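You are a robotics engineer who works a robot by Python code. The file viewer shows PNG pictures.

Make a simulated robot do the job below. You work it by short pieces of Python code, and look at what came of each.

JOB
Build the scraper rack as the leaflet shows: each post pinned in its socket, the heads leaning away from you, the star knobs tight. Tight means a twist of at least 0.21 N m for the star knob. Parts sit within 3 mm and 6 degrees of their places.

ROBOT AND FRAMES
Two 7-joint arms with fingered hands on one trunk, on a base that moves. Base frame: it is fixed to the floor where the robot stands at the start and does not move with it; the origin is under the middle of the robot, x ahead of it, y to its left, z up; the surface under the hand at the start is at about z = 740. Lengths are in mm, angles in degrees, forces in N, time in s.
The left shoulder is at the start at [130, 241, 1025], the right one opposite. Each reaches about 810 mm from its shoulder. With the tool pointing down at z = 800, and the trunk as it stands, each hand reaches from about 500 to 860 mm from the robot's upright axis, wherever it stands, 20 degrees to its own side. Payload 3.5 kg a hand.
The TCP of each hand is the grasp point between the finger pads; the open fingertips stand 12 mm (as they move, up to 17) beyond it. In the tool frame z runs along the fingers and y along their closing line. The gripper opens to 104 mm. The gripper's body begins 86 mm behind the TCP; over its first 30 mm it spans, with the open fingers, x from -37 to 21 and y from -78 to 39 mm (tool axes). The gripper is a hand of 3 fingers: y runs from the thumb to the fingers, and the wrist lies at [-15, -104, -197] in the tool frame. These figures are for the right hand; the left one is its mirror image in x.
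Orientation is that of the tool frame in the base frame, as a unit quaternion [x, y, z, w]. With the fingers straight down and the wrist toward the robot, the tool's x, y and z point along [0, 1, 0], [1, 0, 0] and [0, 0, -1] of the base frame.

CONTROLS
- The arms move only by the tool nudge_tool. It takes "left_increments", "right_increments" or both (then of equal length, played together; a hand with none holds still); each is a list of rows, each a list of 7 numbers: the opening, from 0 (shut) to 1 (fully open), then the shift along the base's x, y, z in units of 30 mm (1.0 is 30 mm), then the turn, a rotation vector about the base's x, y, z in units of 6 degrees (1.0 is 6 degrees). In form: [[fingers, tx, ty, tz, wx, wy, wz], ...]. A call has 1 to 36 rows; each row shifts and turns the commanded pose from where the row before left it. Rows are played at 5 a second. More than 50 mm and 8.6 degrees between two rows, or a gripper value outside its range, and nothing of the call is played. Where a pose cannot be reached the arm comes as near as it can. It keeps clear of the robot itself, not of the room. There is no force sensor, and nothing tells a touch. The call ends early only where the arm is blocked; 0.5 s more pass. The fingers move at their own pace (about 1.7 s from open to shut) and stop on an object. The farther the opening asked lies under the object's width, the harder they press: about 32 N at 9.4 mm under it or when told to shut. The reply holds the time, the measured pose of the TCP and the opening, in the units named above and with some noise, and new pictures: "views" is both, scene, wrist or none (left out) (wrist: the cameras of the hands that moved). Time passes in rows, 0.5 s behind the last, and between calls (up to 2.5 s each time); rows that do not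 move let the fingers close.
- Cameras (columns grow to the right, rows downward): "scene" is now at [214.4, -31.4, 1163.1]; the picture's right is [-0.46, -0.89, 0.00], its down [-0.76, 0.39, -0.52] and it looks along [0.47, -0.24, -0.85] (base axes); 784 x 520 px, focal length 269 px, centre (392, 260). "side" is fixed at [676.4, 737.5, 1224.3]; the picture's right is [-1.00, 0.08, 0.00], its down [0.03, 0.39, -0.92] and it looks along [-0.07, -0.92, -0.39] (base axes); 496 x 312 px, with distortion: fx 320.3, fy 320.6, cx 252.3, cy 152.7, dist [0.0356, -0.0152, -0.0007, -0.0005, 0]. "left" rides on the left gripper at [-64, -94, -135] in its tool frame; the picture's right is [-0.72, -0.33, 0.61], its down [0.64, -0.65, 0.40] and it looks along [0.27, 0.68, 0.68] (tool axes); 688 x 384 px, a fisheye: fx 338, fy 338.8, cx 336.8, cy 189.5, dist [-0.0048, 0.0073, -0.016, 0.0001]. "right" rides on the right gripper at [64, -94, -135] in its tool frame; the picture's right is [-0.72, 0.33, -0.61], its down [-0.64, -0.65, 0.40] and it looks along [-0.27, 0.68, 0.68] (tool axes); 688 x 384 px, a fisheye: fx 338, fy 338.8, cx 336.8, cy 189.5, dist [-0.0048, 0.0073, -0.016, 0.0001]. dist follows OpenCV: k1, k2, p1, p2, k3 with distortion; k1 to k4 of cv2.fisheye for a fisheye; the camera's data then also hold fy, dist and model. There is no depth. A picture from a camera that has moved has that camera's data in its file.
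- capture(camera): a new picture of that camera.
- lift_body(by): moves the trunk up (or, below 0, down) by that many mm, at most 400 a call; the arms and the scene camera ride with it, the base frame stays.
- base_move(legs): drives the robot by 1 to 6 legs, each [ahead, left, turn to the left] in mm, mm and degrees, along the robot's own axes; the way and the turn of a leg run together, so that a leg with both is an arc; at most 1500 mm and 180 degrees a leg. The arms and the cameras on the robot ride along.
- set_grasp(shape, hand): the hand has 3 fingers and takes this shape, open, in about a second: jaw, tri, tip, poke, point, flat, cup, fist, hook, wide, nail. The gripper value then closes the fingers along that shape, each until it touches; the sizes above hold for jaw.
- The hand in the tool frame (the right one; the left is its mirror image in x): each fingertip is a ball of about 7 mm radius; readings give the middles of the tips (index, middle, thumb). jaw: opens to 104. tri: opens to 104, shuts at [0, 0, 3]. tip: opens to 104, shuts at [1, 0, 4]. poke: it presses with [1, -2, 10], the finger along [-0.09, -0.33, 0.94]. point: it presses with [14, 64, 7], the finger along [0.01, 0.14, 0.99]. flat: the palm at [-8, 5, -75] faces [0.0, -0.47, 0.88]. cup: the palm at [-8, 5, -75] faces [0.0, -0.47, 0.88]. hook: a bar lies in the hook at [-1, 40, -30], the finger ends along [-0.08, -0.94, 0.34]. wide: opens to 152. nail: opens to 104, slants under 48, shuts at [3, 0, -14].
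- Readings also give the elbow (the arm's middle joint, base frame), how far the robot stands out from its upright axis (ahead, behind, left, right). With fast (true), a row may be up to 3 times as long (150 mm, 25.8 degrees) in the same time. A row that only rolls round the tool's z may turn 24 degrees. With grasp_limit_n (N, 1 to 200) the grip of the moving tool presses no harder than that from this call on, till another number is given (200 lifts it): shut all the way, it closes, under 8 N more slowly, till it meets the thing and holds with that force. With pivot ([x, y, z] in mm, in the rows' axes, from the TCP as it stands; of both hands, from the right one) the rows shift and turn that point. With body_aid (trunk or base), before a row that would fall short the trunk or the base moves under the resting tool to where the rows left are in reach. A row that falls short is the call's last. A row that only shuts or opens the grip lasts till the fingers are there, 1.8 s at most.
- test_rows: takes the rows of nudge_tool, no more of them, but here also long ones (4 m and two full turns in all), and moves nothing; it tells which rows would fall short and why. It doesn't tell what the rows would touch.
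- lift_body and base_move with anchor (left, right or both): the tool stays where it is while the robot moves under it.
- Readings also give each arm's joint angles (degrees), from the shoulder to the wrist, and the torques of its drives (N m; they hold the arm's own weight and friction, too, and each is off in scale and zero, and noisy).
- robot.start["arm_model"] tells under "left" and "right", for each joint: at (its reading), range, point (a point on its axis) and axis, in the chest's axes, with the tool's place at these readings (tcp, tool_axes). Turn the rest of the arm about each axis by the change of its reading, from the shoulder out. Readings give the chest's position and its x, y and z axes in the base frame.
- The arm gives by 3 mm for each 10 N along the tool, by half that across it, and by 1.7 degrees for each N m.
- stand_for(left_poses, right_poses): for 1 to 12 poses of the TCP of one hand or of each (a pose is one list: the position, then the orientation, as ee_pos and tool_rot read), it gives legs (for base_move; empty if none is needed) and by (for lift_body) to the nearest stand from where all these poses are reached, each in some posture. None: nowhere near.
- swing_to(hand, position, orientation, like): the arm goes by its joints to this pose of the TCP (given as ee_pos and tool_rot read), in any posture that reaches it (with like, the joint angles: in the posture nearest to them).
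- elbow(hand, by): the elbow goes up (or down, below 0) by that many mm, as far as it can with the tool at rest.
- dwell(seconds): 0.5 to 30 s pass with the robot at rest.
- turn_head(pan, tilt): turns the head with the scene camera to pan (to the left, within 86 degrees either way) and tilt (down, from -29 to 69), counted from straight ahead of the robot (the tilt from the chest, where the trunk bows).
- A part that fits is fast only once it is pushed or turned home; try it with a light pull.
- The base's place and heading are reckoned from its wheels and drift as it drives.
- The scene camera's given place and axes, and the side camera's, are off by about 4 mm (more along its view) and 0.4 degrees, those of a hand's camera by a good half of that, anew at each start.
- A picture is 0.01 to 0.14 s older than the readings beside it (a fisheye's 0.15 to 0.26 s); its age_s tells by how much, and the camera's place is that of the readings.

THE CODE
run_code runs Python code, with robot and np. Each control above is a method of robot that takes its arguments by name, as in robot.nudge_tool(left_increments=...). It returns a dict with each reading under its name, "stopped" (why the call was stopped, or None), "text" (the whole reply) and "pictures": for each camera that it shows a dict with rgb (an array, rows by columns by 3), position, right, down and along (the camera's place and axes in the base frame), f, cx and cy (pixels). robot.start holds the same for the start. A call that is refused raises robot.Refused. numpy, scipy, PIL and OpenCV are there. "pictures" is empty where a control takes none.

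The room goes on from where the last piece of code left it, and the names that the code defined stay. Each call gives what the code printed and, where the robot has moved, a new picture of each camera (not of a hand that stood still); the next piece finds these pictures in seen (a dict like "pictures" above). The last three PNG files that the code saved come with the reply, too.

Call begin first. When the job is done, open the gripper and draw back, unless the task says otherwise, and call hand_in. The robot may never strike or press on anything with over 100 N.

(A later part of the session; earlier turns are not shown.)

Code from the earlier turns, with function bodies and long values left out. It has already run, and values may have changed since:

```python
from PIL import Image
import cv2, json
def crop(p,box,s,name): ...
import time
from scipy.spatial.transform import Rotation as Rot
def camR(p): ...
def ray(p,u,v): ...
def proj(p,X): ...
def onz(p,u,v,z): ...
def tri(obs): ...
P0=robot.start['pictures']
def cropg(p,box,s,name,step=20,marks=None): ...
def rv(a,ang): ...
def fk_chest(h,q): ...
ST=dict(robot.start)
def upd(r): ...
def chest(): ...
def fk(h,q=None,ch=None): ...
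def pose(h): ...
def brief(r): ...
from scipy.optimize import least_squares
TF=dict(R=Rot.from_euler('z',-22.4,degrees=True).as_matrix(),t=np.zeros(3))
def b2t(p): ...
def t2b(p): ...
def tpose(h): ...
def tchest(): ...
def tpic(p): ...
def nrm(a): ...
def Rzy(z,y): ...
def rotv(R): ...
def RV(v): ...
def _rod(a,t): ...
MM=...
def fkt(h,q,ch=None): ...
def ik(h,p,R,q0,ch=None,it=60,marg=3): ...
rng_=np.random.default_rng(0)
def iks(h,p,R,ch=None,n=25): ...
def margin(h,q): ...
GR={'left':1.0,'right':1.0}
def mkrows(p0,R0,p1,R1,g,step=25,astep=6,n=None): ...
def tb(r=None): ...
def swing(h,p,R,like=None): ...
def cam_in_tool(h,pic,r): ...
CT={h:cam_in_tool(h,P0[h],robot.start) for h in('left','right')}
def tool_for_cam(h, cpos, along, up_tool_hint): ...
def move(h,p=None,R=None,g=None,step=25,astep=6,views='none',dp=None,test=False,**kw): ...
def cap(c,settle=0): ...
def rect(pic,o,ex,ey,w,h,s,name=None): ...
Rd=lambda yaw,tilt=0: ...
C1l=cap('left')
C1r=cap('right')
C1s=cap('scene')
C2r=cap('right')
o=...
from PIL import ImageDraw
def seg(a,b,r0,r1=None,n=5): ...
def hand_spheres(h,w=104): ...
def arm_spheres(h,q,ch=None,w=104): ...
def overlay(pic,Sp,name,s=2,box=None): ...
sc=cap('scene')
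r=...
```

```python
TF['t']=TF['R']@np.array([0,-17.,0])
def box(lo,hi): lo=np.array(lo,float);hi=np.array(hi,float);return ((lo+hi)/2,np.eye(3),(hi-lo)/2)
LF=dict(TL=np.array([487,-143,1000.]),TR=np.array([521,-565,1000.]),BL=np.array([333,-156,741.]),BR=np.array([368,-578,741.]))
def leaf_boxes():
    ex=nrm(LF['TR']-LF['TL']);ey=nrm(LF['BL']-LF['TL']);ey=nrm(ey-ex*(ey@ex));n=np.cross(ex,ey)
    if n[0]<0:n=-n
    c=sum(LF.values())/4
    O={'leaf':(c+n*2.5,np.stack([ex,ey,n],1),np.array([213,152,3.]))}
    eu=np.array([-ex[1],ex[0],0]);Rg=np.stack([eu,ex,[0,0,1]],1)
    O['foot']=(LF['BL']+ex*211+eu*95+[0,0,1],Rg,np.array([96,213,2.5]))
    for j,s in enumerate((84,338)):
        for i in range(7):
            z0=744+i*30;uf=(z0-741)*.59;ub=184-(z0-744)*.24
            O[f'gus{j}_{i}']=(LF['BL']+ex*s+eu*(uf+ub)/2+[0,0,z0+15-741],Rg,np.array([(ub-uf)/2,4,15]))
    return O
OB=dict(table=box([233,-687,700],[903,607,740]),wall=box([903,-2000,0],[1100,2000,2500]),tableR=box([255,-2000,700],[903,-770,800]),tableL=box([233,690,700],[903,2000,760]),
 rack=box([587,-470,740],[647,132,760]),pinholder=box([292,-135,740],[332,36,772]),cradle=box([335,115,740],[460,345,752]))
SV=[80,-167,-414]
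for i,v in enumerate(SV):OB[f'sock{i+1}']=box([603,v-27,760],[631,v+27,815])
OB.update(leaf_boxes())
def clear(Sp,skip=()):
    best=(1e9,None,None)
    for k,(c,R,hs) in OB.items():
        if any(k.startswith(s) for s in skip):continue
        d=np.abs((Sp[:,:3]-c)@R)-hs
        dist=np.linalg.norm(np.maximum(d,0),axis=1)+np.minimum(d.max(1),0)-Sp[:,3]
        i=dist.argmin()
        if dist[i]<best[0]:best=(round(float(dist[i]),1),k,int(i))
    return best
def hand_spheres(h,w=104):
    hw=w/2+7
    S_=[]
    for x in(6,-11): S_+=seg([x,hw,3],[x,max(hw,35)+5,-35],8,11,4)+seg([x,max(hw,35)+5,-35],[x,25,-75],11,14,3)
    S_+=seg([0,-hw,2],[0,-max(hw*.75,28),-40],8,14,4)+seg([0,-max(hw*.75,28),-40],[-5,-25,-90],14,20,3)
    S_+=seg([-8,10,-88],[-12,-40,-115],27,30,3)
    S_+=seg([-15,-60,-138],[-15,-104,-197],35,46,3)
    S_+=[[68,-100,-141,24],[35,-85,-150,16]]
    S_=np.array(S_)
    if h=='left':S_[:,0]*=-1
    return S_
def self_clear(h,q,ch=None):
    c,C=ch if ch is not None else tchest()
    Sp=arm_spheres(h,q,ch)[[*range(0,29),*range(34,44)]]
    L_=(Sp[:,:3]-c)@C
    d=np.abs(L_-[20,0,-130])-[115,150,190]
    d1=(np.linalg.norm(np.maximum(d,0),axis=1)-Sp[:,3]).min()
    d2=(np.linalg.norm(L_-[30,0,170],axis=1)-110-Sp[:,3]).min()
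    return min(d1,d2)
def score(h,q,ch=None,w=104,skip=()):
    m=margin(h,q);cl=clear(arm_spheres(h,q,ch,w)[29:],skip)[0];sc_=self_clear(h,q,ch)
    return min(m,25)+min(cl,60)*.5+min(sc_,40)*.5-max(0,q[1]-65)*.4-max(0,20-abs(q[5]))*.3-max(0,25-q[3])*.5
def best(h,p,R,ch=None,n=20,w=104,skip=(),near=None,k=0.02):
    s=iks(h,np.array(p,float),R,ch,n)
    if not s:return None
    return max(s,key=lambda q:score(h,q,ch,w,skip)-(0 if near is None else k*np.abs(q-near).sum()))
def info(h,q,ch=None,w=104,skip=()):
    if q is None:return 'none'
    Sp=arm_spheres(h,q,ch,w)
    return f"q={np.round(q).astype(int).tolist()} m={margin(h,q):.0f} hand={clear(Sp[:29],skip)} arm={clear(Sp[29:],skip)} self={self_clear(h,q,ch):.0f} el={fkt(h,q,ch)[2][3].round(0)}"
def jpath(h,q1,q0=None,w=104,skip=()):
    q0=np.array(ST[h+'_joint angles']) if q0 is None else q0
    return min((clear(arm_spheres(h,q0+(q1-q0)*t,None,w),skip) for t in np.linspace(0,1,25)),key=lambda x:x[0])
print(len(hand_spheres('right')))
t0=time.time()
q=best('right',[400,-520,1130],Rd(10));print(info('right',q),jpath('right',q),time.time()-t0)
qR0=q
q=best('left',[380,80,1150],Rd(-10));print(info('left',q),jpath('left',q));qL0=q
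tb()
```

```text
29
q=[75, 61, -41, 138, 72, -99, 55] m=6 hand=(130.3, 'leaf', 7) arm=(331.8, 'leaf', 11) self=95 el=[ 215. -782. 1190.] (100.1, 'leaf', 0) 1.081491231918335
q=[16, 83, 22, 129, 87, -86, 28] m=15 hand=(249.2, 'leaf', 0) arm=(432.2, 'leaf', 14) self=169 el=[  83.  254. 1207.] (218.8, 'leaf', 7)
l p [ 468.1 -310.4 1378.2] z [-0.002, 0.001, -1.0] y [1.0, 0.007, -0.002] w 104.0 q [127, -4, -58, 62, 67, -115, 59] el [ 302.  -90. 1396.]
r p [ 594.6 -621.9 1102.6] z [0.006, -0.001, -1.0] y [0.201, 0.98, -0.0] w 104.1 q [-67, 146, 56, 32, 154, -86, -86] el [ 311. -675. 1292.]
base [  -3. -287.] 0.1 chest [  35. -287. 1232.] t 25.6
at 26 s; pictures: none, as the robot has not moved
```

```python
def _ang(a,u,v):
    u=u-a*(a@u);v=v-a*(a@v);return np.arctan2(a@np.cross(u,v),u@v)
def _dec(R,a1,a2,a3):
    v=R@a3;d=a1@a2
    al=(d*(a2@a3)-a1@v)/(d*d-1);be=(d*(a1@v)-a2@a3)/(d*d-1);c=np.cross(a1,a2)
    g2=(1-al*al-be*be-2*al*be*d)/(c@c)
    out=[]
    for s in(1,-1):
        z=al*a1+be*a2+s*np.sqrt(max(g2,0))*c
        t2=_ang(a2,a3,z);t1=_ang(a1,z,v)
        R3=(_rod(a1,t1)@_rod(a2,t2)).T@R
        out.append(np.degrees([t1,t2,_ang(a3,a2,R3@a2)]))
    return out
def ika(h,p,R,ch=None,ds=8,marg=1):
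    c,C=ch if ch is not None else tchest();m=MM[h];a=m['a']
    Sh=m['p'][1];W0=m['p'][5];E0=m['p'][3]
    Rr=C.T@R@m['R'].T;W=C.T@(np.array(p,float)-c)+Rr@(W0-m['tcp'])
    D=np.linalg.norm(W-Sh)
    q4=np.linspace(m['rng'][3,0]+8,m['rng'][3,1],60)
    if 'dd' not in m: m['dd']=np.array([np.linalg.norm(E0+_rod(a[3],np.radians(x-m['at'][3]))@(W0-E0)-Sh) for x in q4])
    dd=m['dd']
    if D>dd[0] or D<dd[-1]:return []
    x4=np.interp(-D,-dd,q4);R4=_rod(a[3],np.radians(x4-m['at'][3]));w0=nrm(E0+R4@(W0-E0)-Sh);w=nrm(W-Sh)
    ax=np.cross(w0,w);Ra=_rod(nrm(ax),np.arctan2(np.linalg.norm(ax),w0@w))
    out=[];lo=m['rng'][:,0]+marg;hi=m['rng'][:,1]-marg
    wrap=lambda x,mid:(x-mid+180)%360-180+mid
    mid=(lo+hi)/2
    for psi in np.arange(0,360,ds):
        Rs=_rod(w,np.radians(psi))@Ra
        ss=[wrap(s+m['at'][:3],mid[:3]) for s in _dec(Rs,a[0],a[1],a[2])]
        ss=[s for s in ss if (s>lo[:3]).all() and (s<hi[:3]).all()]
        if not ss:continue
        ws=[wrap(s+m['at'][4:],mid[4:]) for s in _dec((Rs@R4).T@Rr,a[4],a[5],a[6])]
        for s in ss:
            for t in ws:
                if (t>lo[4:]).all() and (t<hi[4:]).all():out.append(np.r_[s,x4,t])
    return out
def best(h,p,R,ch=None,w=104,skip=(),near=None,k=0.02,ds=8):
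    s=ika(h,p,R,ch,ds)
    if not s:return None
    return max(s,key=lambda q:score(h,q,ch,w,skip)-(0 if near is None else k*np.abs(q-near).sum()))
t0=time.time();s=ika('right',[400,-520,1080],Rd(10));print(len(s),time.time()-t0,fkt('right',s[0])[:2])
for q in s[::3]:print(info('right',q))
print(MM['right']['dd'][[0,10,20,-1]])
```

```text
28 0.06920409202575684 (array([ 399.96, -520.05, 1080.03]), array([[-0.17,  0.98, -0.  ],
       [ 0.98,  0.17, -0.  ],
       [ 0.  ,  0.  , -1.  ]]))
q=[53, 55, -27, 141, 60, -102, 50] m=3 hand=(87.2, 'leaf', 7) arm=(269.0, 'tableR', 6) self=100 el=[ 207. -768. 1123.]
q=[48, 49, -20, 141, -123, 109, -134] m=3 hand=(87.2, 'leaf', 7) arm=(239.9, 'tableR', 6) self=100 el=[ 215. -747. 1094.]
q=[-12, 134, 18, 141, 69, -38, 80] m=3 hand=(87.2, 'leaf', 7) arm=(308.0, 'leaf', 14) self=100 el=[ 151. -738. 1425.]
q=[-16, 127, 24, 141, -110, 45, -104] m=3 hand=(87.2, 'leaf', 7) arm=(308.0, 'leaf', 14) self=100 el=[ 154. -761. 1396.]
q=[148, 65, -135, 141, 70, -60, 69] m=3 hand=(87.2, 'leaf', 7) arm=(308.0, 'leaf', 14) self=100 el=[ 164. -792. 1331.]
q=[-32, 115, 45, 141, -110, 60, -111] m=3 hand=(87.1, 'leaf', 7) arm=(308.0, 'leaf', 14) self=100 el=[ 164. -792. 1331.]
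q=[-48, 111, 62, 141, 69, -67, 66] m=3 hand=(87.2, 'leaf', 7) arm=(308.0, 'leaf', 14) self=100 el=[ 170. -800. 1296.]
q=[112, 71, -95, 141, -112, 74, -117] m=3 hand=(87.2, 'leaf', 7) arm=(308.0, 'leaf', 14) self=100 el=[ 176. -804. 1260.]
q=[72, 67, -51, 141, 65, -89, 57] m=3 hand=(87.2, 'leaf', 7) arm=(308.0, 'leaf', 14) self=100 el=[ 191. -795. 1189.]
q=[60, 62, -37, 141, -117, 96, -126] m=3 hand=(87.2, 'leaf', 7) arm=(301.6, 'tableR', 6) self=100 el=[ 199. -784. 1155.]
[582.84 572.79 540.34 234.96]
at 26 s; pictures: none, as the robot has not moved
```

```python
def goswing(h,p,R,minclr=40,near=None,k=0.05,w=104,skip=(),q=None):
    q0=np.array(ST[h+'_joint angles'])
    if q is None:q=best(h,p,R,near=q0 if near is None else near,k=k,w=w,skip=skip)
    if q is None:print('no ik');return None
    jp=jpath(h,q,w=w,skip=skip);print(info(h,q,w=w,skip=skip),'path',jp)
    if jp[0]<minclr:print('not moved');return None
    return swing(h,p,R,like=q)
r=goswing('left',[400,120,1150],Rd(-10),k=0.01);tb(r)
r=goswing('right',[500,-600,1130],Rd(20),k=0.0);tb(r)
```

```text
q=[23, 77, 17, 121, 84, -91, 18] m=23 hand=(279.3, 'leaf', 0) arm=(405.1, 'table', 6) self=213 el=[  95.  250. 1182.] path (219.4, 'leaf', 0)
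l p [ 400.7  119.1 1149.6] z [0.003, 0.0, -1.0] y [0.984, -0.176, 0.003] w 104.0 q [24, 78, 17, 120, 84, -91, 18] el [  96.  249. 1184.]
r p [ 594.7 -621.9 1102.9] z [0.006, -0.001, -1.0] y [0.201, 0.98, -0.0] w 104.1 q [-66, 146, 54, 33, 156, -86, -86] el [ 315. -672. 1292.]
base [  -3. -287.] 0.1 chest [  35. -287. 1230.] t 29.2
q=[72, 63, -39, 109, 76, -86, 18] m=29 hand=(121.9, 'leaf', 0) arm=(306.4, 'leaf', 13) self=222 el=[ 208. -786. 1185.] path (104.8, 'leaf', 0)
l p [ 400.9  119.2 1149.5] z [0.003, -0.005, -1.0] y [0.985, -0.175, 0.004] w 104.0 q [23, 77, 17, 120, 83, -91, 18] el [  97.  252. 1182.]
r p [ 499.9 -599.7 1129.8] z [-0.001, 0.003, -1.0] y [0.94, 0.342, -0.0] w 104.1 q [70, 62, -37, 109, 75, -87, 18] el [ 209. -783. 1182.]
base [  -3. -287.] 0.1 chest [  33. -288. 1233.] t 34.0
at 34 s; pictures: scene, right, left, side
```

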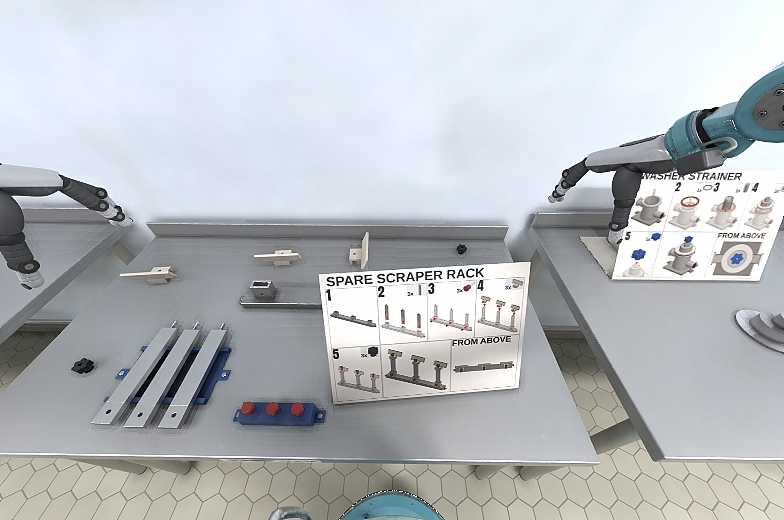

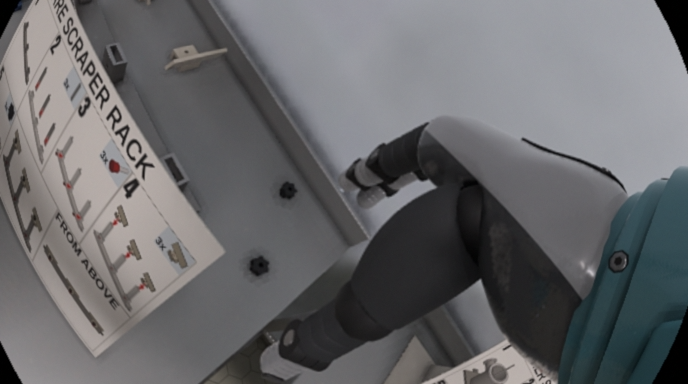

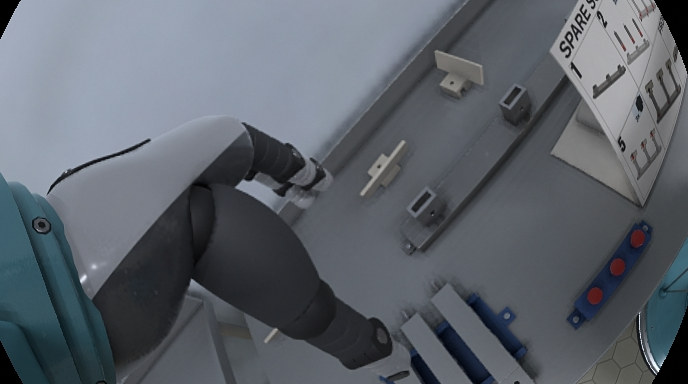

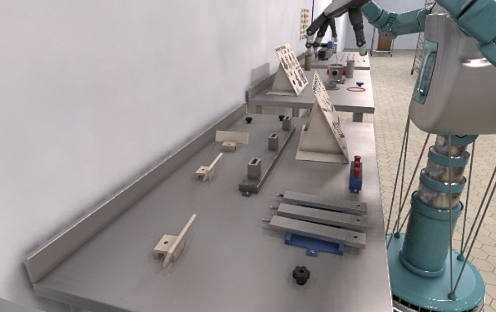

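```python
def campic(h,p,R):
    b=P0[h];Rc=R@CT[h][1]
    return dict(position=p+R@CT[h][0],right=Rc[:,0],down=Rc[:,1],along=Rc[:,2],f=b['f'],fy=b['fy'],cx=b['cx'],cy=b['cy'],dist=b['dist'],model='fisheye')
def freemask(h):
    m=np.zeros((384,688),np.uint8)
    poly=np.array([(45,8),(600,8),(640,140),(560,130),(430,105),(325,165),(335,215),(345,260),(250,345),(250,376),(45,376),(8,280),(8,100)])
    cv2.fillPoly(m,[poly],1)
    return m if h=='right' else np.roll(m[:,::-1],-14,1)
FM={h:freemask(h) for h in('left','right')}
gx,gy=np.meshgrid(np.linspace(.05,.95,8),np.linspace(.05,.95,6))
LG=LF['TL']+gx.reshape(-1,1)*(LF['TR']-LF['TL'])+gy.reshape(-1,1)*(LF['BL']-LF['TL'])
nL=-OB['leaf'][1][:,2]
def vis(h,p,R):
    c=campic(h,p,R);uv=proj(c,LG).round().astype(int)
    ok=(uv[:,0]>=0)&(uv[:,0]<688)&(uv[:,1]>=0)&(uv[:,1]<384)
    d=c['position']-LG;ok&=(d@nL)/np.linalg.norm(d,axis=1)>0.5
    return FM[h][uv[ok,1],uv[ok,0]].sum()/len(LG)
def cpath(h,p1,R1,p0=None,R0=None,q0=None,w=104,skip=(),n=12,ch=None):
    if p0 is None:p0,R0=tpose(h)
    q=np.array(ST[h+'_joint angles']) if q0 is None else q0
    wv=rotv(R1@R0.T);bestc=(1e9,);mm=1e9;sm=1e9;err=0
    for t in np.linspace(0,1,n+1)[1:]:
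        q,e=ik(h,p0+(np.array(p1)-p0)*t,RV(wv*t)@R0,q,ch,marg=1)
        c=clear(arm_spheres(h,q,ch,w),skip);bestc=min(bestc,c,key=lambda x:x[0]);mm=min(mm,margin(h,q));err=max(err,e);sm=min(sm,self_clear(h,q,ch))
    return dict(q=q,clr=bestc,m=round(mm),err=round(err,1),self=round(sm))
def planviews(h,N=9):
    sg=1 if h=='right' else -1
    p0,R0=tpose(h);q0=np.array(ST[h+'_joint angles']);out=[];t0=time.time()
    while len(out)<N and time.time()-t0<25:
        R=RV([rng_.uniform(-30,30),rng_.uniform(-15,35),0])@Rd(sg*rng_.uniform(-35,50))
        p=np.array([rng_.uniform(290,480),-360-sg*rng_.uniform(-80,260),rng_.uniform(930,1150)])
        if vis(h,p,R)<0.55:continue
        if any(np.linalg.norm(rotv(R@o[1].T))<18 for o in out):continue
        H=hand_spheres(h);H[:,:3]=H[:,:3]@R.T+p
        if clear(H)[0]<50:continue
        c=cpath(h,p,R,p0,R0,q0,n=8)
        if c['err']>1 or c['clr'][0]<45 or c['m']<6 or c['self']<25:continue
        out.append((p,R));p0,R0,q0=p,R,c['q'];print(p.round(),rotv(R@Rd(0).T).round(),round(vis(h,p,R),2),c)
    return out
VR=planviews('right')
```

```text
[ 373. -614. 1024.] [ 8. -4. 29.] 0.88 {'q': array([ 38.66, 104.2 , -45.32, 131.11,  98.35, -30.45,   0.71]), 'clr': (72.1, 'leaf', 7), 'm': 13, 'err': np.float64(0.0), 'self': 183}
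[ 403. -572. 1033.] [25. -8. 13.] 0.88 {'q': array([ 37.04,  98.72, -45.73, 132.12,  80.47, -21.85,  37.17]), 'clr': (59.8, 'leaf', 7), 'm': 12, 'err': np.float64(0.1), 'self': 168}
[ 426. -590. 1137.] [23.  3. 46.] 0.69 {'q': array([ 59.  ,  71.87, -30.2 , 101.52, 116.29, -79.75, -11.47]), 'clr': (65.1, 'leaf', 7), 'm': 15, 'err': np.float64(0.1), 'self': 178}
[ 437. -538. 1116.] [ 21.   0. -14.] 0.75 {'q': array([ 66.04,  69.41, -39.48, 132.36,  69.9 , -84.7 ,  76.62]), 'clr': (101.1, 'leaf', 7), 'm': 12, 'err': np.float64(0.1), 'self': 164}
[ 465. -379. 1109.] [-13.  -2.  49.] 0.81 {'q': array([ 83.88,  33.54, -59.19, 117.16,  65.2 , -90.97,  21.65]), 'clr': (92.3, 'leaf', 0), 'm': 12, 'err': np.float64(0.0), 'self': 134}
[ 395. -593. 1004.] [14. 20. 44.] 0.56 {'q': array([ 56.84,  71.14, -47.62, 105.53, 103.5 , -78.52,  -9.82]), 'clr': (46.6, 'leaf', 7), 'm': 25, 'err': np.float64(0.0), 'self': 136}
[ 391. -559. 1054.] [30.  4. 27.] 0.77 {'q': array([ 47.28,  88.77, -44.31, 120.16, 116.67, -46.29,   1.15]), 'clr': (55.1, 'leaf', 10), 'm': 24, 'err': np.float64(0.0), 'self': 200}
[ 360. -590. 1112.] [16. 29. 23.] 0.77 {'q': array([ 68.69,  71.48, -40.06, 112.06, 106.4 , -97.85,  25.3 ]), 'clr': (84.2, 'leaf', 7), 'm': 17, 'err': np.float64(0.0), 'self': 198}
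[ 433. -514. 1081.] [-2. 13. -2.] 0.69 {'q': array([  78.32,   50.84,  -54.51,  123.16,   67.4 , -106.34,   62.19]), 'clr': (60.8, 'leaf', 0), 'm': 9, 'err': np.float64(0.0), 'self': 163}
at 34 s; pictures: none, as the robot has not moved
```

```python
def snap(h,dw=0.5):
    if dw: upd(robot.dwell(seconds=dw))
    c=cap(h)
    if h in('left','right'):
        c['fk']=fkt(h,ST[h+'_joint angles'])[:2];c['q']=np.array(ST[h+'_joint angles']);c['tips']=np.array(ST[h+'_fingertips']);c['w']=ST[h+'_gripper_width']
    return c
CAL={'right':[snap('right')],'left':[]}
for p,R in VR:
    c=cpath('right',p,R)
    if c['clr'][0]<35 or c['err']>1:print('skip',c);continue
    r=move('right',p,R,step=30)
    pp,RR=tpose('right');print((pp-p).round(1),rotv(RR@R.T).round(1),np.round(ST['right_joint angles']),clear(arm_spheres('right',ST['right_joint angles'])))
    CAL['right'].append(snap('right'))
r=move('right',[400,-700,1150],Rd(20),step=30);tb(r)
VL=planviews('left')
```

```text
[ 0.1 -1.4 -0.4] [ 0.  -0.4 -0.3] [ 44. 104. -50. 131.  97. -31.   1.] (88.1, 'leaf', 7)
[-0.7  1.8 -0.2] [-0.1 -0.1  0.4] [ 42.  98. -51. 132.  81. -22.  36.] (60.1, 'leaf', 7)
[-0.7  0.8 -0.6] [0.1 0.3 0.1] [ 62.  74. -35. 102. 118. -78. -12.] (135.8, 'leaf', 7)
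[ 1.3 -0.7  2.5] [-0.2 -0.  -0.2] [ 68.  70. -41. 132.  70. -84.  77.] (101.8, 'leaf', 7)
[-1.9  0.2 -1.7] [-0.6  0.3 -0.2] [ 84.  34. -60. 118.  65. -91.  22.] (89.1, 'leaf', 0)
[0.2 0.5 0.5] [ 0.2 -0.3 -0. ] [ 58.  72. -49. 106. 104. -77. -10.] (50.4, 'leaf', 10)
[0.3 0.3 0.5] [ 0.  -0.  -0.2] [ 49.  89. -46. 120. 117. -46.   1.] (77.3, 'leaf', 7)
[ 0.8 -1.8 -1.1] [-0.2  0.   0.1] [ 70.  72. -43. 112. 107. -97.  25.] (127.9, 'leaf', 9)
[-0.9  0.4  0.6] [ 0.2 -0.2 -0. ] [  81.   52.  -58.  124.   69. -104.   64.] (61.9, 'leaf', 0)
l p [ 401.   118.9 1149.5] z [0.003, -0.005, -1.0] y [0.985, -0.175, 0.004] w 104.0 q [24, 77, 17, 120, 84, -91, 18] el [  99.  249. 1182.]
r p [ 402.1 -698.6 1149.4] z [-0.002, 0.001, -1.0] y [0.942, 0.336, -0.001] w 104.1 q [73, 96, -45, 116, 100, -72, 4] el [  56. -830. 1250.]
base [  -3. -287.] 0.1 chest [  35. -287. 1232.] t 58.2
[ 337. -148.  969.] [-22.  14. -34.] 0.6 {'q': array([ 27.32,  47.79, -25.63, 132.73,  70.87, -79.9 ,  28.22]), 'clr': (54.1, 'leaf', 10), 'm': 9, 'err': np.float64(0.1), 'self': 92}
[ 437. -150. 1119.] [-24. -11. -13.] 0.62 {'q': array([ 47.2 ,  41.37, -21.28, 137.52,  54.27, -87.51,  53.68]), 'clr': (50.8, 'leaf', 7), 'm': 6, 'err': np.float64(0.0), 'self': 93}
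[ 340. -215. 1097.] [-10.   7. -47.] 0.75 {'q': array([  62.56,   30.37,  -36.76,  134.55,   75.19, -100.65,   39.3 ]), 'clr': (108.7, 'leaf', 7), 'm': 7, 'err': np.float64(0.0), 'self': 53}
[ 427. -325. 1132.] [  8.  -4. -50.] 0.79 {'q': array([  81.68,    8.81,  -55.43,  112.09,   54.51, -100.86,   31.69]), 'clr': (121.0, 'leaf', 7), 'm': 12, 'err': np.float64(0.0), 'self': 58}
[ 473. -153. 1110.] [ 12. -12. -30.] 0.6 {'q': array([ 71.36,  37.12, -48.88, 129.24,  45.68, -97.6 ,  33.98]), 'clr': (108.5, 'leaf', 0), 'm': 13, 'err': np.float64(0.0), 'self': 99}
[ 424. -351. 1046.] [ -6.  -9. -35.] 0.56 {'q': array([ 63.95,  11.89, -61.28, 119.97,  32.08, -89.97,  48.34]), 'clr': (51.0, 'leaf', 7), 'm': 15, 'err': np.float64(0.0), 'self': 99}
[ 424. -194. 1145.] [-20. -11. -48.] 0.58 {'q': array([ 59.87,  41.85, -30.15, 126.15,  78.  , -76.12,  22.41]), 'clr': (62.3, 'leaf', 7), 'm': 15, 'err': np.float64(0.0), 'self': 99}
[ 350. -209. 1104.] [-20.  22. -10.] 0.75 {'q': array([  70.11,   33.59,  -42.72,  129.81,   79.75, -104.33,   79.23]), 'clr': (108.5, 'leaf', 7), 'm': 11, 'err': np.float64(0.0), 'self': 96}
[ 419. -269. 1117.] [ -8.   6. -13.] 0.79 {'q': array([  82.34,   19.75,  -57.05,  119.52,   59.51, -105.93,   73.16]), 'clr': (97.1, 'leaf', 7), 'm': 9, 'err': np.float64(0.0), 'self': 112}
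at 58 s; pictures: scene, right, side
```

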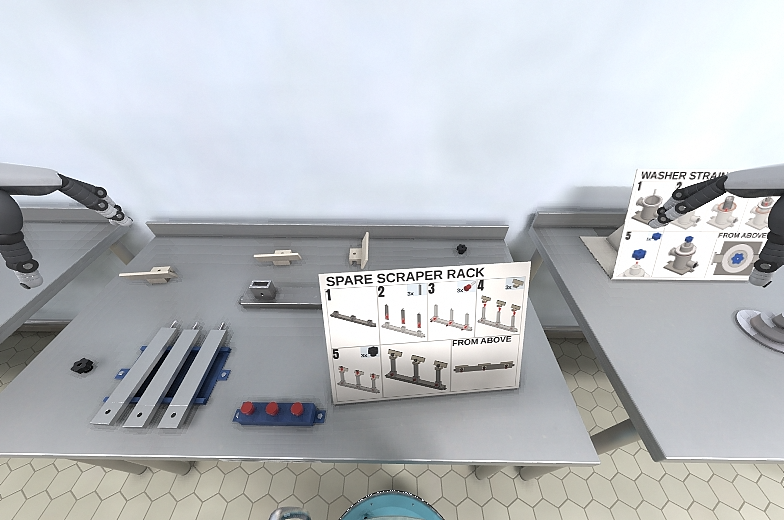

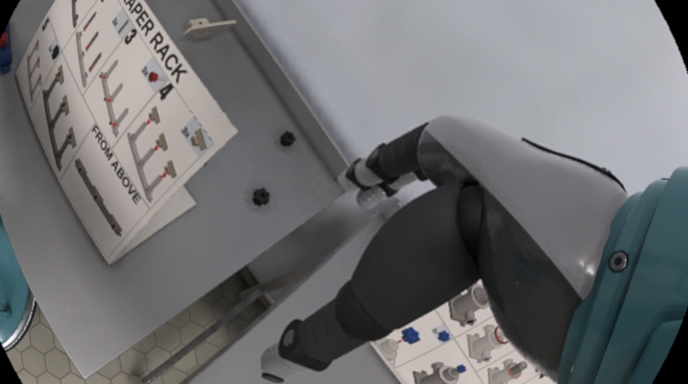

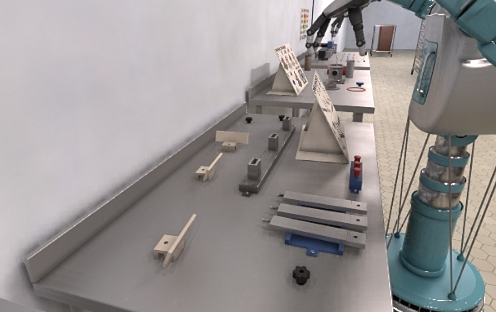

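```python
for p,R in VL:
    c=cpath('left',p,R)
    if c['clr'][0]<35 or c['err']>1:print('skip',c);continue
    r=move('left',p,R,step=30)
    pp,RR=tpose('left');print((pp-p).round(1),rotv(RR@R.T).round(1),np.round(ST['left_joint angles']),clear(arm_spheres('left',ST['left_joint angles'])))
    CAL['left'].append(snap('left'))
r=move('left',[400,60,1150],Rd(-20),step=30);tb(r)
exL=nrm(LF['TR']-LF['TL']);eyL=nrm(LF['BL']-LF['TL']);eyL=nrm(eyL-exL*(eyL@exL))
ims=[rect(c,LF['TL']-10*exL-10*eyL,exL,eyL,444,320,.75) for c in CAL['right']+CAL['left']]
while len(ims)%4:ims.append(np.zeros_like(ims[0]))
Image.fromarray(np.vstack([np.hstack(ims[i:i+4]) for i in range(0,len(ims),4)])).save('a.png')
```

```text
[-0.5  3.7  0.2] [0.5 0.3 0. ] [ 27.  49. -26. 133.  71. -80.  29.] (56.7, 'leaf', 10)
[ 0.4 -3.   1.2] [ 0.3 -0.2 -0.3] [ 48.  41. -22. 138.  54. -88.  54.] (118.8, 'leaf', 7)
[-1.7  1.9 -1.2] [-0.   0.   0.1] [ 64.  33. -39. 135.  76. -98.  40.] (133.2, 'leaf', 7)
[ 0.6 -1.8  0.4] [-0.1  0.3 -0. ] [ 88.  12. -62. 112.  60. -95.  36.] (126.2, 'leaf', 7)
[0.4 0.6 0.9] [0.  0.1 0.2] [ 80.  41. -58. 129.  50. -92.  40.] (109.3, 'leaf', 0)
[-0.7 -0.6 -0.3] [-0.1 -0.1 -0.4] [ 71.  15. -68. 120.  36. -86.  55.] (50.3, 'leaf', 7)
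[-0.1  0.8 -1.9] [ 0.2 -0.3  0.1] [ 67.  50. -41. 126.  82. -66.  24.] (147.3, 'leaf', 7)
[ 2.1 -1.4  0.1] [ 0.1  0.1 -0. ] [ 78.  39. -52. 130.  84. -96.  80.] (107.1, 'leaf', 7)
[-0.7  1.7  0.7] [-0.  -0.1  0.1] [  89.   23.  -64.  120.   64. -100.   77.] (100.2, 'leaf', 7)
l p [ 397.8   57.9 1147.5] z [-0.006, -0.006, -1.0] y [0.94, -0.341, -0.003] w 104.0 q [74, 87, -42, 125, 93, -77, 20] el [  94.  253. 1236.]
r p [ 402.  -698.9 1149.4] z [-0.003, -0.001, -1.0] y [0.942, 0.336, -0.003] w 104.1 q [73, 96, -44, 116, 100, -72, 4] el [  55. -827. 1252.]
base [  -3. -287.] 0.1 chest [  35. -287. 1230.] t 82.8
at 83 s; pictures: scene, left, side, a.png
```

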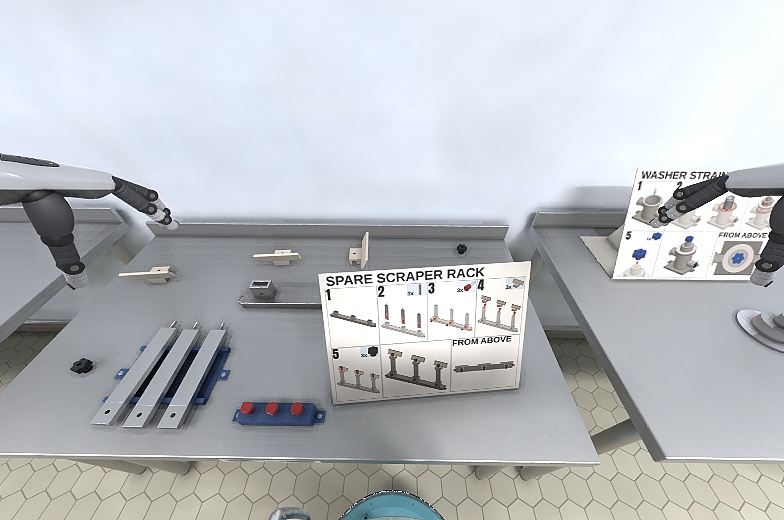

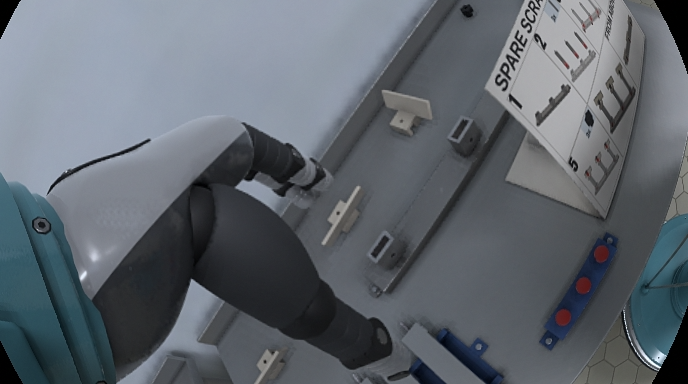

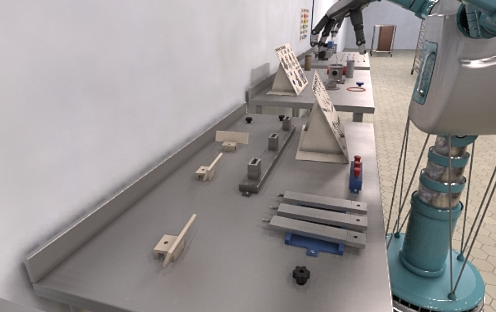

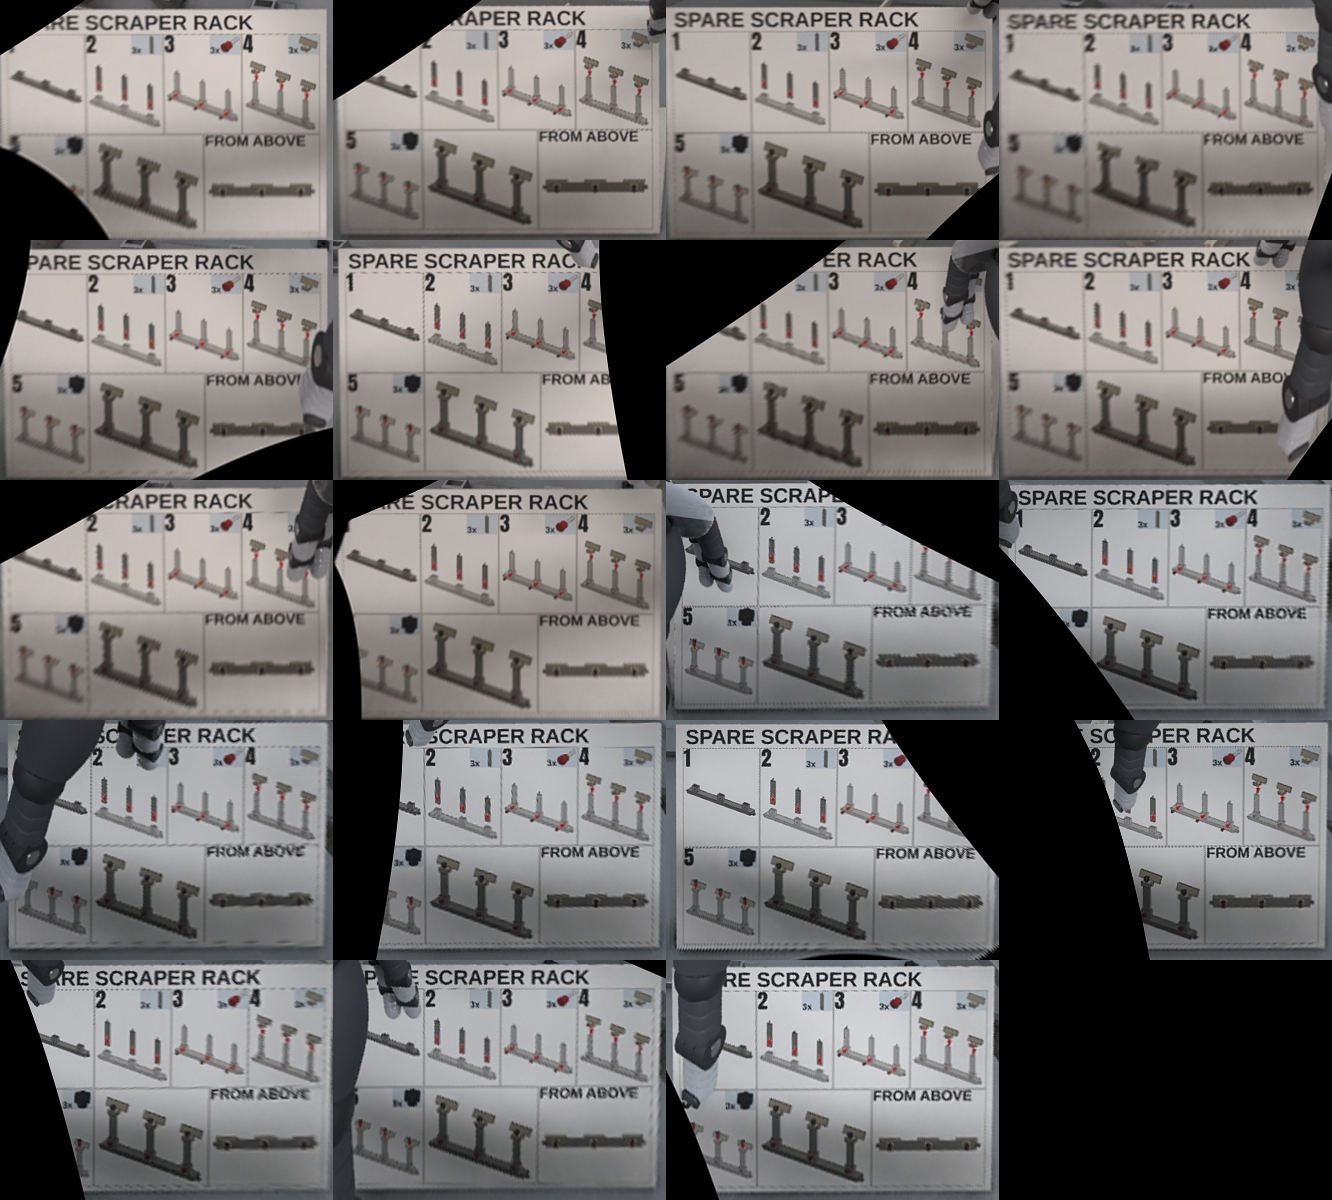

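```python
from scipy.sparse import lil_matrix
views=CAL['right']+CAL['left'];sS=1.5;o0=LF['TL']-10*exL-10*eyL
def gray(im):
    g=cv2.cvtColor(im,cv2.COLOR_RGB2GRAY).astype(np.float32);return cv2.GaussianBlur(g,(0,0),1.2)/(cv2.GaussianBlur(g,(0,0),25)+5)
RI=[gray(rect(c,o0,exL,eyL,444,320,sS)) for c in views]
ref=RI[2];mk=np.zeros(ref.shape,np.uint8);mk[35:-45,35:-50]=1
F=cv2.goodFeaturesToTrack(ref,70,0.02,25,mask=mk,blockSize=15)[:,0].astype(int)
obs=[];hw=16;sr=18
for i,(c,im) in enumerate(zip(views,RI)):
    for j,(x,y) in enumerate(F):
        T=ref[y-hw:y+hw+1,x-hw:x+hw+1];W=im[y-hw-sr:y+hw+sr+1,x-hw-sr:x+hw+sr+1]
        if W.shape!=(2*(hw+sr)+1,)*2:continue
        m=cv2.matchTemplate(W,T,cv2.TM_CCOEFF_NORMED);b,a=np.unravel_index(m.argmax(),m.shape)
        if m.max()<0.88 or min(a,b)==0 or max(a,b)==2*sr:continue
        dx=.5*(m[b,a-1]-m[b,a+1])/(m[b,a-1]-2*m[b,a]+m[b,a+1]);dy=.5*(m[b-1,a]-m[b+1,a])/(m[b-1,a]-2*m[b,a]+m[b+1,a])
        Xw=o0+exL*(x+a-sr+dx+.5)/sS+eyL*(y+b-sr+dy+.5)/sS;uv=proj(c,Xw)[0]
        if 0<=uv[0]<687 and 0<=uv[1]<383 and FM[c['hand']][int(uv[1]),int(uv[0])]:obs.append((i,j,*uv))
obs=np.array(obs);print(len(F),len(obs),np.bincount(obs[:,0].astype(int)))
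def adj(c,d):
    q=dict(c);Rc=camR(c);q['position']=c['position']+Rc@d[:3];Rn=Rc@RV(d[3:6])
    q['right'],q['down'],q['along']=Rn.T;return q
nV=len(views);nF=len(F);xy0=(F+.5)/sS;nLf=np.cross(exL,eyL)
def unpack(x): return x[:12].reshape(2,6),x[12:15],x[15:15+6*nV].reshape(nV,6),x[15+6*nV:].reshape(nF,2)
def res(x,sp=0.8,sa=0.1):
    M,pl,Dv,xy=unpack(x);xy=xy0+xy
    Xw=o0+xy[:,:1]*exL+xy[:,1:]*eyL+nLf*(pl[0]+pl[1]*(xy[:,:1]-220)/200+pl[2]*(xy[:,1:]-160)/200)
    out=[]
    for i,c in enumerate(views):
        o=obs[obs[:,0]==i];out.append(((proj(adj(c,M[int(c['hand']=='left')]+Dv[i]),Xw[o[:,1].astype(int)])-o[:,2:])/0.25).ravel())
    return np.r_[np.concatenate(out),(Dv/([sp]*3+[sa]*3)).ravel(),(M/([3]*3+[.4]*3)).ravel()]
t0=time.time();sol=least_squares(res,np.zeros(15+6*nV+2*nF),loss='soft_l1',max_nfev=15);print(time.time()-t0)
M,pl,Dv,xyF=unpack(sol.x);rr=res(sol.x)[:2*len(obs)]*.25
print('rms px',np.sqrt((rr**2).mean()),np.median(np.abs(rr)));print(M,pl);print(Dv)
cov=np.linalg.inv(sol.jac.T@sol.jac);print(np.sqrt(np.diag(cov))[:15])
```

```text
70 1037 [58 59 69 69 64 56 48 61 55 63 40 55 43 57 36 40 41 60 63]
18.686047792434692
rms px 0.36647710104723036 0.19118765842654284
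[[ 1.54 -0.33 -1.18  0.29 -0.15 -0.25]
 [-2.24  3.08 -2.71 -0.78  0.4  -0.35]] [0.38 2.44 2.1 ]
[[ 0.7  -0.44  0.04  0.29  0.27  0.01]
 [-0.07  0.57 -0.07 -0.34 -0.31  0.08]
 [-0.68  0.42  0.97 -0.09  0.05  0.02]
 [ 0.68  0.28 -0.57 -0.08  0.05 -0.08]
 [ 0.23 -0.69 -0.52  0.28 -0.35  0.03]
 [-0.24 -0.84  0.07  0.95 -0.01  0.06]
 [ 0.28  0.47  0.26 -0.39  0.09 -0.02]
 [ 0.55  0.49 -0.39 -0.33 -0.04  0.03]
 [ 0.39  0.14 -0.51 -0.11  0.07 -0.11]
 [-0.33 -0.73 -0.43  0.47 -0.07 -0.18]
 [-0.34  0.63 -0.51 -0.43  0.36 -0.17]
 [-0.93  0.29 -0.36 -0.16 -0.66  0.12]
 [ 0.02  0.13 -0.61  0.18  0.51 -0.21]
 [ 0.35  0.35 -0.24  0.17  0.43 -0.1 ]
 [-0.02  0.51 -0.04 -0.54  0.06  0.63]
 [ 0.62  0.41  0.5  -0.02  0.31 -0.05]
 [-0.36  0.13 -0.37 -0.12 -0.11  0.11]
 [-0.62  0.42 -0.38  0.07 -0.24 -0.19]
 [-0.91  0.12 -0.61  0.35 -0.48 -0.02]]
Traceback (most recent call last):
  File "code23", line 35, in <module>
    cov=np.linalg.inv(sol.jac.T@sol.jac);print(np.sqrt(np.diag(cov))[:15])
numpy.linalg.LinAlgError: Singular matrix
at 83 s; pictures: none, as the robot has not moved
```

```python
for c in views[:10]:
    p,R=c['tool'];pf,Rf=c['fk']
    print(((c['position']-p)@R).round(1),((c['position']-pf)@Rf).round(1),rotv(R.T@camR(c)@CT[c['hand']][1].T),rotv(Rf.T@camR(c)@CT[c['hand']][1].T),c['age_s'])
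def adji(c,k):
    q=dict(c);q['f']=c['f']*(1+k[0]/100);q['fy']=c['fy']*(1+k[0]/100+k[4]/100);q['cx']=c['cx']+k[1];q['cy']=c['cy']+k[2];q['dist']=c['dist']+np.array([k[3]/100,0,0,0]);return q
def res2(x,sp=1.5,sa=0.3):
    K=x[-10:].reshape(2,5);M,pl,Dv,xy=unpack(x[:-10]);x1=xy;xy=xy0+xy
    Xw=o0+xy[:,:1]*exL+xy[:,1:]*eyL+nLf*(pl[0]+pl[1]*(xy[:,:1]-220)/200+pl[2]*(xy[:,1:]-160)/200)
    out=[]
    for i,c in enumerate(views):
        l=int(c['hand']=='left');o=obs[obs[:,0]==i];out.append(((proj(adji(adj(c,M[l]+Dv[i]),K[l]),Xw[o[:,1].astype(int)])-o[:,2:])/0.2).ravel())
    return np.r_[np.concatenate(out),(Dv/([sp]*3+[sa]*3)).ravel(),(M/([3]*3+[.5]*3)).ravel(),(K/[2,3,3,3,.3]).ravel(),x1.ravel()/20]
def GN(f,x,it=6,nrob=0):
    for k in range(it):
        r=f(x);J=np.stack([(f(x+1e-3*e)-r)/1e-3 for e in np.eye(len(x))],1)
        w=np.ones(len(r));w[:nrob]=1/np.sqrt(1+(r[:nrob]/2)**2)
        H=(J*w[:,None]**2).T@J;dx=-np.linalg.solve(H+1e-9*np.eye(len(x)),J.T@(r*w*w));x=x+dx
        if np.abs(dx).max()<1e-3:break
    return x,np.linalg.inv(H+1e-9*np.eye(len(x)))
x2,cov=GN(res2,np.r_[sol.x,np.zeros(10)],8,2*len(obs))
M,pl,Dv,xyF=unpack(x2[:-10]);rr=res2(x2)[:2*len(obs)]*.2
print('rms px',np.sqrt((rr**2).mean()),np.median(np.abs(rr)));print(M,pl,x2[-10:].reshape(2,5));print(Dv);sd=np.sqrt(np.diag(cov));print(sd[:15],sd[-10:])
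```

```text
[  62.7  -94.9 -135.9] [  63.6  -93.3 -135.5] [-0.    0.15 -0.06] [ 0.08  0.08 -0.14] 0.184
[  63.9  -93.7 -136.1] [  63.4  -93.6 -135.6] [ 0.06 -0.05 -0.06] [ 0.12 -0.14 -0.09] 0.191
[  63.1  -96.1 -136.9] [  64.4  -95.8 -137. ] [ 0.2   0.03 -0.2 ] [ 0.17  0.12 -0.17] 0.197
[  63.9  -95.2 -137.7] [  64.4  -94.5 -136.4] [ 0.16  0.1  -0.09] [ 0.12  0.14 -0.1 ] 0.187
[  64.1  -93.9 -134.4] [  65.4  -94.6 -135.3] [ 0.22 -0.11 -0.05] [ 0.05 -0.02 -0.11] 0.18
[  64.1  -94.5 -134.4] [  63.7  -94.7 -135.3] [-0.06  0.21  0.02] [ 0.11  0.05 -0.04] 0.175
[  63.5  -95.1 -134.2] [  65.1  -94.6 -136.2] [ 0.01 -0.03 -0.03] [ 0.01 -0.   -0.09] 0.2
[  64.4  -93.6 -135.1] [  66.4  -93.1 -135.3] [ 0.21 -0.02 -0.12] [ 0.1  -0.   -0.09] 0.173
[  64.8  -94.7 -135.5] [  64.3  -95.1 -135.4] [ 0.15 -0.04  0.03] [ 0.15 -0.1  -0.14] 0.196
[  64.6  -94.7 -134. ] [  64.2  -94.  -134.3] [0.06 0.26 0.06] [-0.02  0.18 -0.01] 0.171
rms px 0.06313148106408954 0.032536372528227275
[[-0.67 -0.82  1.62 -0.11 -0.07  0.08]
 [ 1.99  0.09 -1.17 -0.24  0.32  0.15]] [-4.72  0.16  2.9 ] [[-0.16 -1.09  0.7  -0.11  0.05]
 [ 0.22  0.36  0.37 -0.17 -0.01]]
[[-0.7  -0.81  0.04 -0.07  0.06 -0.07]
 [-0.72  0.15 -1.02  0.01 -0.06  0.04]
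 [-0.74 -0.52  1.91 -0.03  0.08  0.01]
 [-0.17  0.36  0.86 -0.    0.02  0.02]
 [ 0.19  0.2  -0.17  0.03 -0.1   0.04]
 [ 0.17 -0.93  0.19  0.    0.   -0.02]
 [ 0.47  0.02  0.15 -0.02 -0.01  0.01]
 [ 0.77  1.19 -0.52 -0.02 -0.01  0.09]
 [-0.05  0.59 -0.27  0.07 -0.02  0.07]
 [ 0.6  -0.45 -0.77 -0.02  0.02 -0.14]
 [ 0.75  0.78 -0.42 -0.   -0.01  0.02]
 [-0.52  0.84 -0.17 -0.03 -0.09 -0.03]
 [ 0.67 -1.23 -0.22  0.05  0.12 -0.03]
 [ 1.23 -0.57 -0.38  0.11  0.05  0.07]
 [ 0.22  1.37 -0.81 -0.01 -0.07 -0.  ]
 [ 0.94 -0.25  0.32 -0.09  0.07  0.02]
 [-1.32  0.18  0.6  -0.02  0.09  0.04]
 [-0.24  0.47  0.81 -0.06  0.03 -0.06]
 [-1.23 -1.56 -0.02 -0.03 -0.06  0.03]]
[1.07 1.03 1.29 0.19 0.19 0.15 1.13 1.05 1.45 0.21 0.19 0.16 1.36 0.48 0.56] [0.21 0.84 0.69 0.11 0.08 0.28 0.86 0.85 0.17 0.1 ]
at 83 s; pictures: none, as the robot has not moved
```

```python
# nominal mount = mean of reported camera in tool frames
NM={}
for h in('right','left'):
    ps=[];Rs=[]
    for c in CAL[h]:
        for p,R in(c['tool'],c['fk']):ps.append((c['position']-p)@R);Rs.append(R.T@camR(c))
    NM[h]=(np.mean(ps,0),Rot.from_matrix(Rs).mean().as_matrix());print(h,NM[h][0],rotv(NM[h][1]@CT[h][1].T))
def res3(x):
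    r=res2(x,0.8,0.07);K=x[-10:].reshape(2,5)
    return np.r_[r,(K[:,[0,3,4]]/[.03,.03,.01]).ravel(),((K[:,1:3]-K[:,1:3].mean())/.1).ravel()]
x3,cov=GN(res3,x2,6,2*len(obs))
M,pl,Dv,xyF=unpack(x3[:-10]);Kc=x3[-10:].reshape(2,5);rr=res2(x3)[:2*len(obs)]*.2
print('rms px',np.sqrt((rr**2).mean()));print(M,pl,Kc);sd=np.sqrt(np.diag(cov));print(sd[:15],sd[-10:])
E=[]
for i,c in enumerate(views):
    h=c['hand'];t=adj(c,Dv[i]);e=[c['position']-t['position']];ea=[rotv(camR(c)@camR(t).T)]
    for p,R in(c['tool'],c['fk']):
        e.append(p+R@NM[h][0]-t['position']);ea.append(rotv(R@NM[h][1]@camR(t).T))
    e.append(np.mean(e,0));ea.append(np.mean(ea,0))
    E.append(np.c_[e,ea])
E=np.array(E);print(E.std(0));print(E.mean(0))
```

```text
right [  64.2   -94.5  -135.53] [ 0.09  0.04 -0.07]
left [ -64.37  -93.59 -136.04] [ 0.06  0.09 -0.01]
rms px 0.06537774153606012
[[ 0.17 -0.85  1.5  -0.    0.11  0.1 ]
 [ 2.27 -0.62  0.12 -0.16  0.26  0.15]] [-4.67 -0.    3.  ] [[-0.01  0.15  0.16 -0.03 -0.  ]
 [ 0.01  0.17  0.16  0.   -0.  ]]
[0.6  0.59 0.71 0.07 0.07 0.06 0.63 0.62 0.75 0.07 0.07 0.06 0.66 0.2  0.19] [0.03 0.27 0.28 0.03 0.01 0.03 0.28 0.28 0.03 0.01]
[[0.7  0.65 0.58 0.04 0.03 0.05]
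 [0.73 0.58 0.54 0.07 0.07 0.06]
 [0.55 0.63 0.54 0.05 0.06 0.05]
 [0.42 0.26 0.26 0.02 0.04 0.03]]
[[ 0.02 -0.03  0.03 -0.   -0.    0.  ]
 [ 0.03  0.15  0.1  -0.01 -0.01  0.01]
 [-0.14 -0.01 -0.26  0.    0.02 -0.02]
 [-0.03  0.04 -0.05 -0.    0.   -0.  ]]
at 83 s; pictures: none, as the robot has not moved
```

```python
MC={'right':M[0].copy(),'left':M[1].copy()}
def fuse(c):
    h=c['hand'];Rc=camR(c)@NM[h][1].T
    Rm=Rot.from_matrix([Rc,c['tool'][1],c['fk'][1]]).mean().as_matrix()
    pm=np.mean([c['position']-Rm@NM[h][0],c['tool'][0],c['fk'][0]],0)
    q=dict(c);q['T']=(pm,Rm);q['position']=pm+Rm@NM[h][0];q['right'],q['down'],q['along']=(Rm@NM[h][1]).T
    q=adj(q,MC[h]);q['cx']=c['cx']+.15;q['cy']=c['cy']+.15
    return q
def snap(h,dw=0.5):
    if dw: upd(robot.dwell(seconds=dw))
    c=cap(h)
    if h in('left','right'):
        c['fk']=fkt(h,ST[h+'_joint angles'])[:2];c['q']=np.array(ST[h+'_joint angles']);c['tips']=np.array(ST[h+'_fingertips']);c['w']=ST[h+'_gripper_width']
        c=fuse(c)
    return c
def est(h):
    p,R=tpose(h);pf,Rf=fkt(h,ST[h+'_joint angles'])[:2]
    return (p+pf)/2,Rot.from_matrix([R,Rf]).mean().as_matrix()
def go(h,p=None,R=None,dp=None,g=None,minclr=10,skip=(),w=None,step=25,astep=6,force=False,**kw):
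    p0,R0=est(h)
    p=p0+(0 if dp is None else np.array(dp,float)) if p is None else np.array(p,float)
    R=R0 if R is None else R
    g=GR[h] if g is None else g
    w=w or max(ST[h+'_gripper_width'],g*104)
    c=cpath(h,p,R,w=w,skip=skip)
    if not force and(c['clr'][0]<minclr or c['err']>1.5):
        print('NOT MOVED',c);raise RuntimeError('path check')
    rows=mkrows(p0,R0,p,R,g,step,astep);GR[h]=g
    for i in range(0,len(rows),36):
        r=upd(robot.nudge_tool(**{h+'_increments':rows[i:i+36]},views='none',**kw))
        if r['stopped']:print('STOPPED',r['stopped']);break
    pp,RR=est(h);print(h[0],'at',pp.round(1),'err',(pp-p).round(1),rotv(RR@R.T).round(1),'w',ST[h+'_gripper_width'],'q',np.round(ST[h+'_joint angles']).astype(int).tolist(),'clr',c['clr'])
    return r
def top(pic,u0,v0,z,half=40,s=8,name=None,hv=None,step=10,gain=None):
    # view from above: up = +u, left = +v
    hv=hv or half
    im=rect(pic,[u0+half,v0+hv,z],[0,-1,0],[-1,0,0],2*hv,2*half,s)
    return grid(im,v0+hv,-1,u0+half,-1,s,step,name,gain)
def grid(im,x0,sx,y0,sy,s,step,name=None,gain=None):
    if gain is None:
        lo,hi=np.percentile(im,[1,99.5]);im=np.clip((im-lo)/(hi-lo+1e-6),0,1)**.8*255
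    im=Image.fromarray(im.astype(np.uint8));d=ImageDraw.Draw(im)
    xs=[x for x in range(-1200,1500,step) if 0<=(x-x0)*sx*s<im.width];ys=[y for y in range(-1200,1500,step) if 0<=(y-y0)*sy*s<im.height]
    for x in xs:
        d.text(((x-x0)*sx*s-8,0),str(x),fill=(255,0,255))
        for y in ys:
            X,Y=(x-x0)*sx*s,(y-y0)*sy*s;d.line([(X-2,Y),(X+2,Y)],fill=(0,255,0));d.line([(X,Y-2),(X,Y+2)],fill=(0,255,0))
    for y in ys:d.text((0,(y-y0)*sy*s-5),str(y),fill=(255,0,255))
    if name:im.save(name)
    return np.array(im)
def front(pic,u,v0,z0,hv=40,hz=40,s=8,name=None,step=10,gain=None):
    im=rect(pic,[u,v0+hv,z0+hz],[0,-1,0],[0,0,-1],2*hv,2*hz,s)
    return grid(im,v0+hv,-1,z0+hz,-1,s,step,name,gain)
def sidev(pic,u0,v,z0,hu=40,hz=40,s=8,name=None,step=10,gain=None):
    im=rect(pic,[u0-hu,v,z0+hz],[1,0,0],[0,0,-1],2*hu,2*hz,s)
    return grid(im,u0-hu,1,z0+hz,-1,s,step,name,gain)
def tile(ims,name,cols=2):
    H=max(i.shape[0] for i in ims);W=max(i.shape[1] for i in ims)
    ims=[np.pad(i,((0,H-i.shape[0]+4),(0,W-i.shape[1]+4),(0,0))) for i in ims]
    while len(ims)%cols:ims.append(np.zeros_like(ims[0]))
    Image.fromarray(np.vstack([np.hstack(ims[i:i+cols]) for i in range(0,len(ims),cols)])).save(name)
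for p,R in [([620,-520,1090],Rd(20,-15)),([640,-480,1000],Rd(0,-10)),([640,-480,960],Rd(30,-10))]:
    print(cpath('right',p,R),info('right',best('right',p,R)))
```

```text
{'q': array([ 89.86,  28.48, -58.06,  61.21,  67.2 , -90.15,   6.93]), 'clr': (101.1, 'leaf', 14), 'm': 23, 'err': np.float64(0.0), 'self': 166} q=[116, 30, -113, 61, 108, -66, 8] m=34 hand=(104.2, 'leaf', 14) arm=(260.2, 'leaf', 12) self=163 el=[ 318. -655. 1310.]
{'q': array([ 80.04,  25.4 , -61.89,  66.67,  52.31, -80.43,  34.99]), 'clr': (30.2, 'leaf', 14), 'm': 28, 'err': np.float64(0.0), 'self': 157} q=[108, 26, -115, 67, 89, -55, 45] m=32 hand=(54.4, 'leaf', 14) arm=(173.4, 'leaf', 14) self=155 el=[ 336. -635. 1272.]
{'q': array([ 77.28,  25.26, -61.35,  58.28,  65.96, -70.36,  -2.85]), 'clr': (5.8, 'leaf', 14), 'm': 28, 'err': np.float64(0.1), 'self': 156} q=[65, 12, -23, 58, 35, -85, -15] m=30 hand=(65.4, 'leaf', 14) arm=(95.9, 'leaf', 11) self=120 el=[ 324. -577. 1095.]
at 83 s; pictures: none, as the robot has not moved
```

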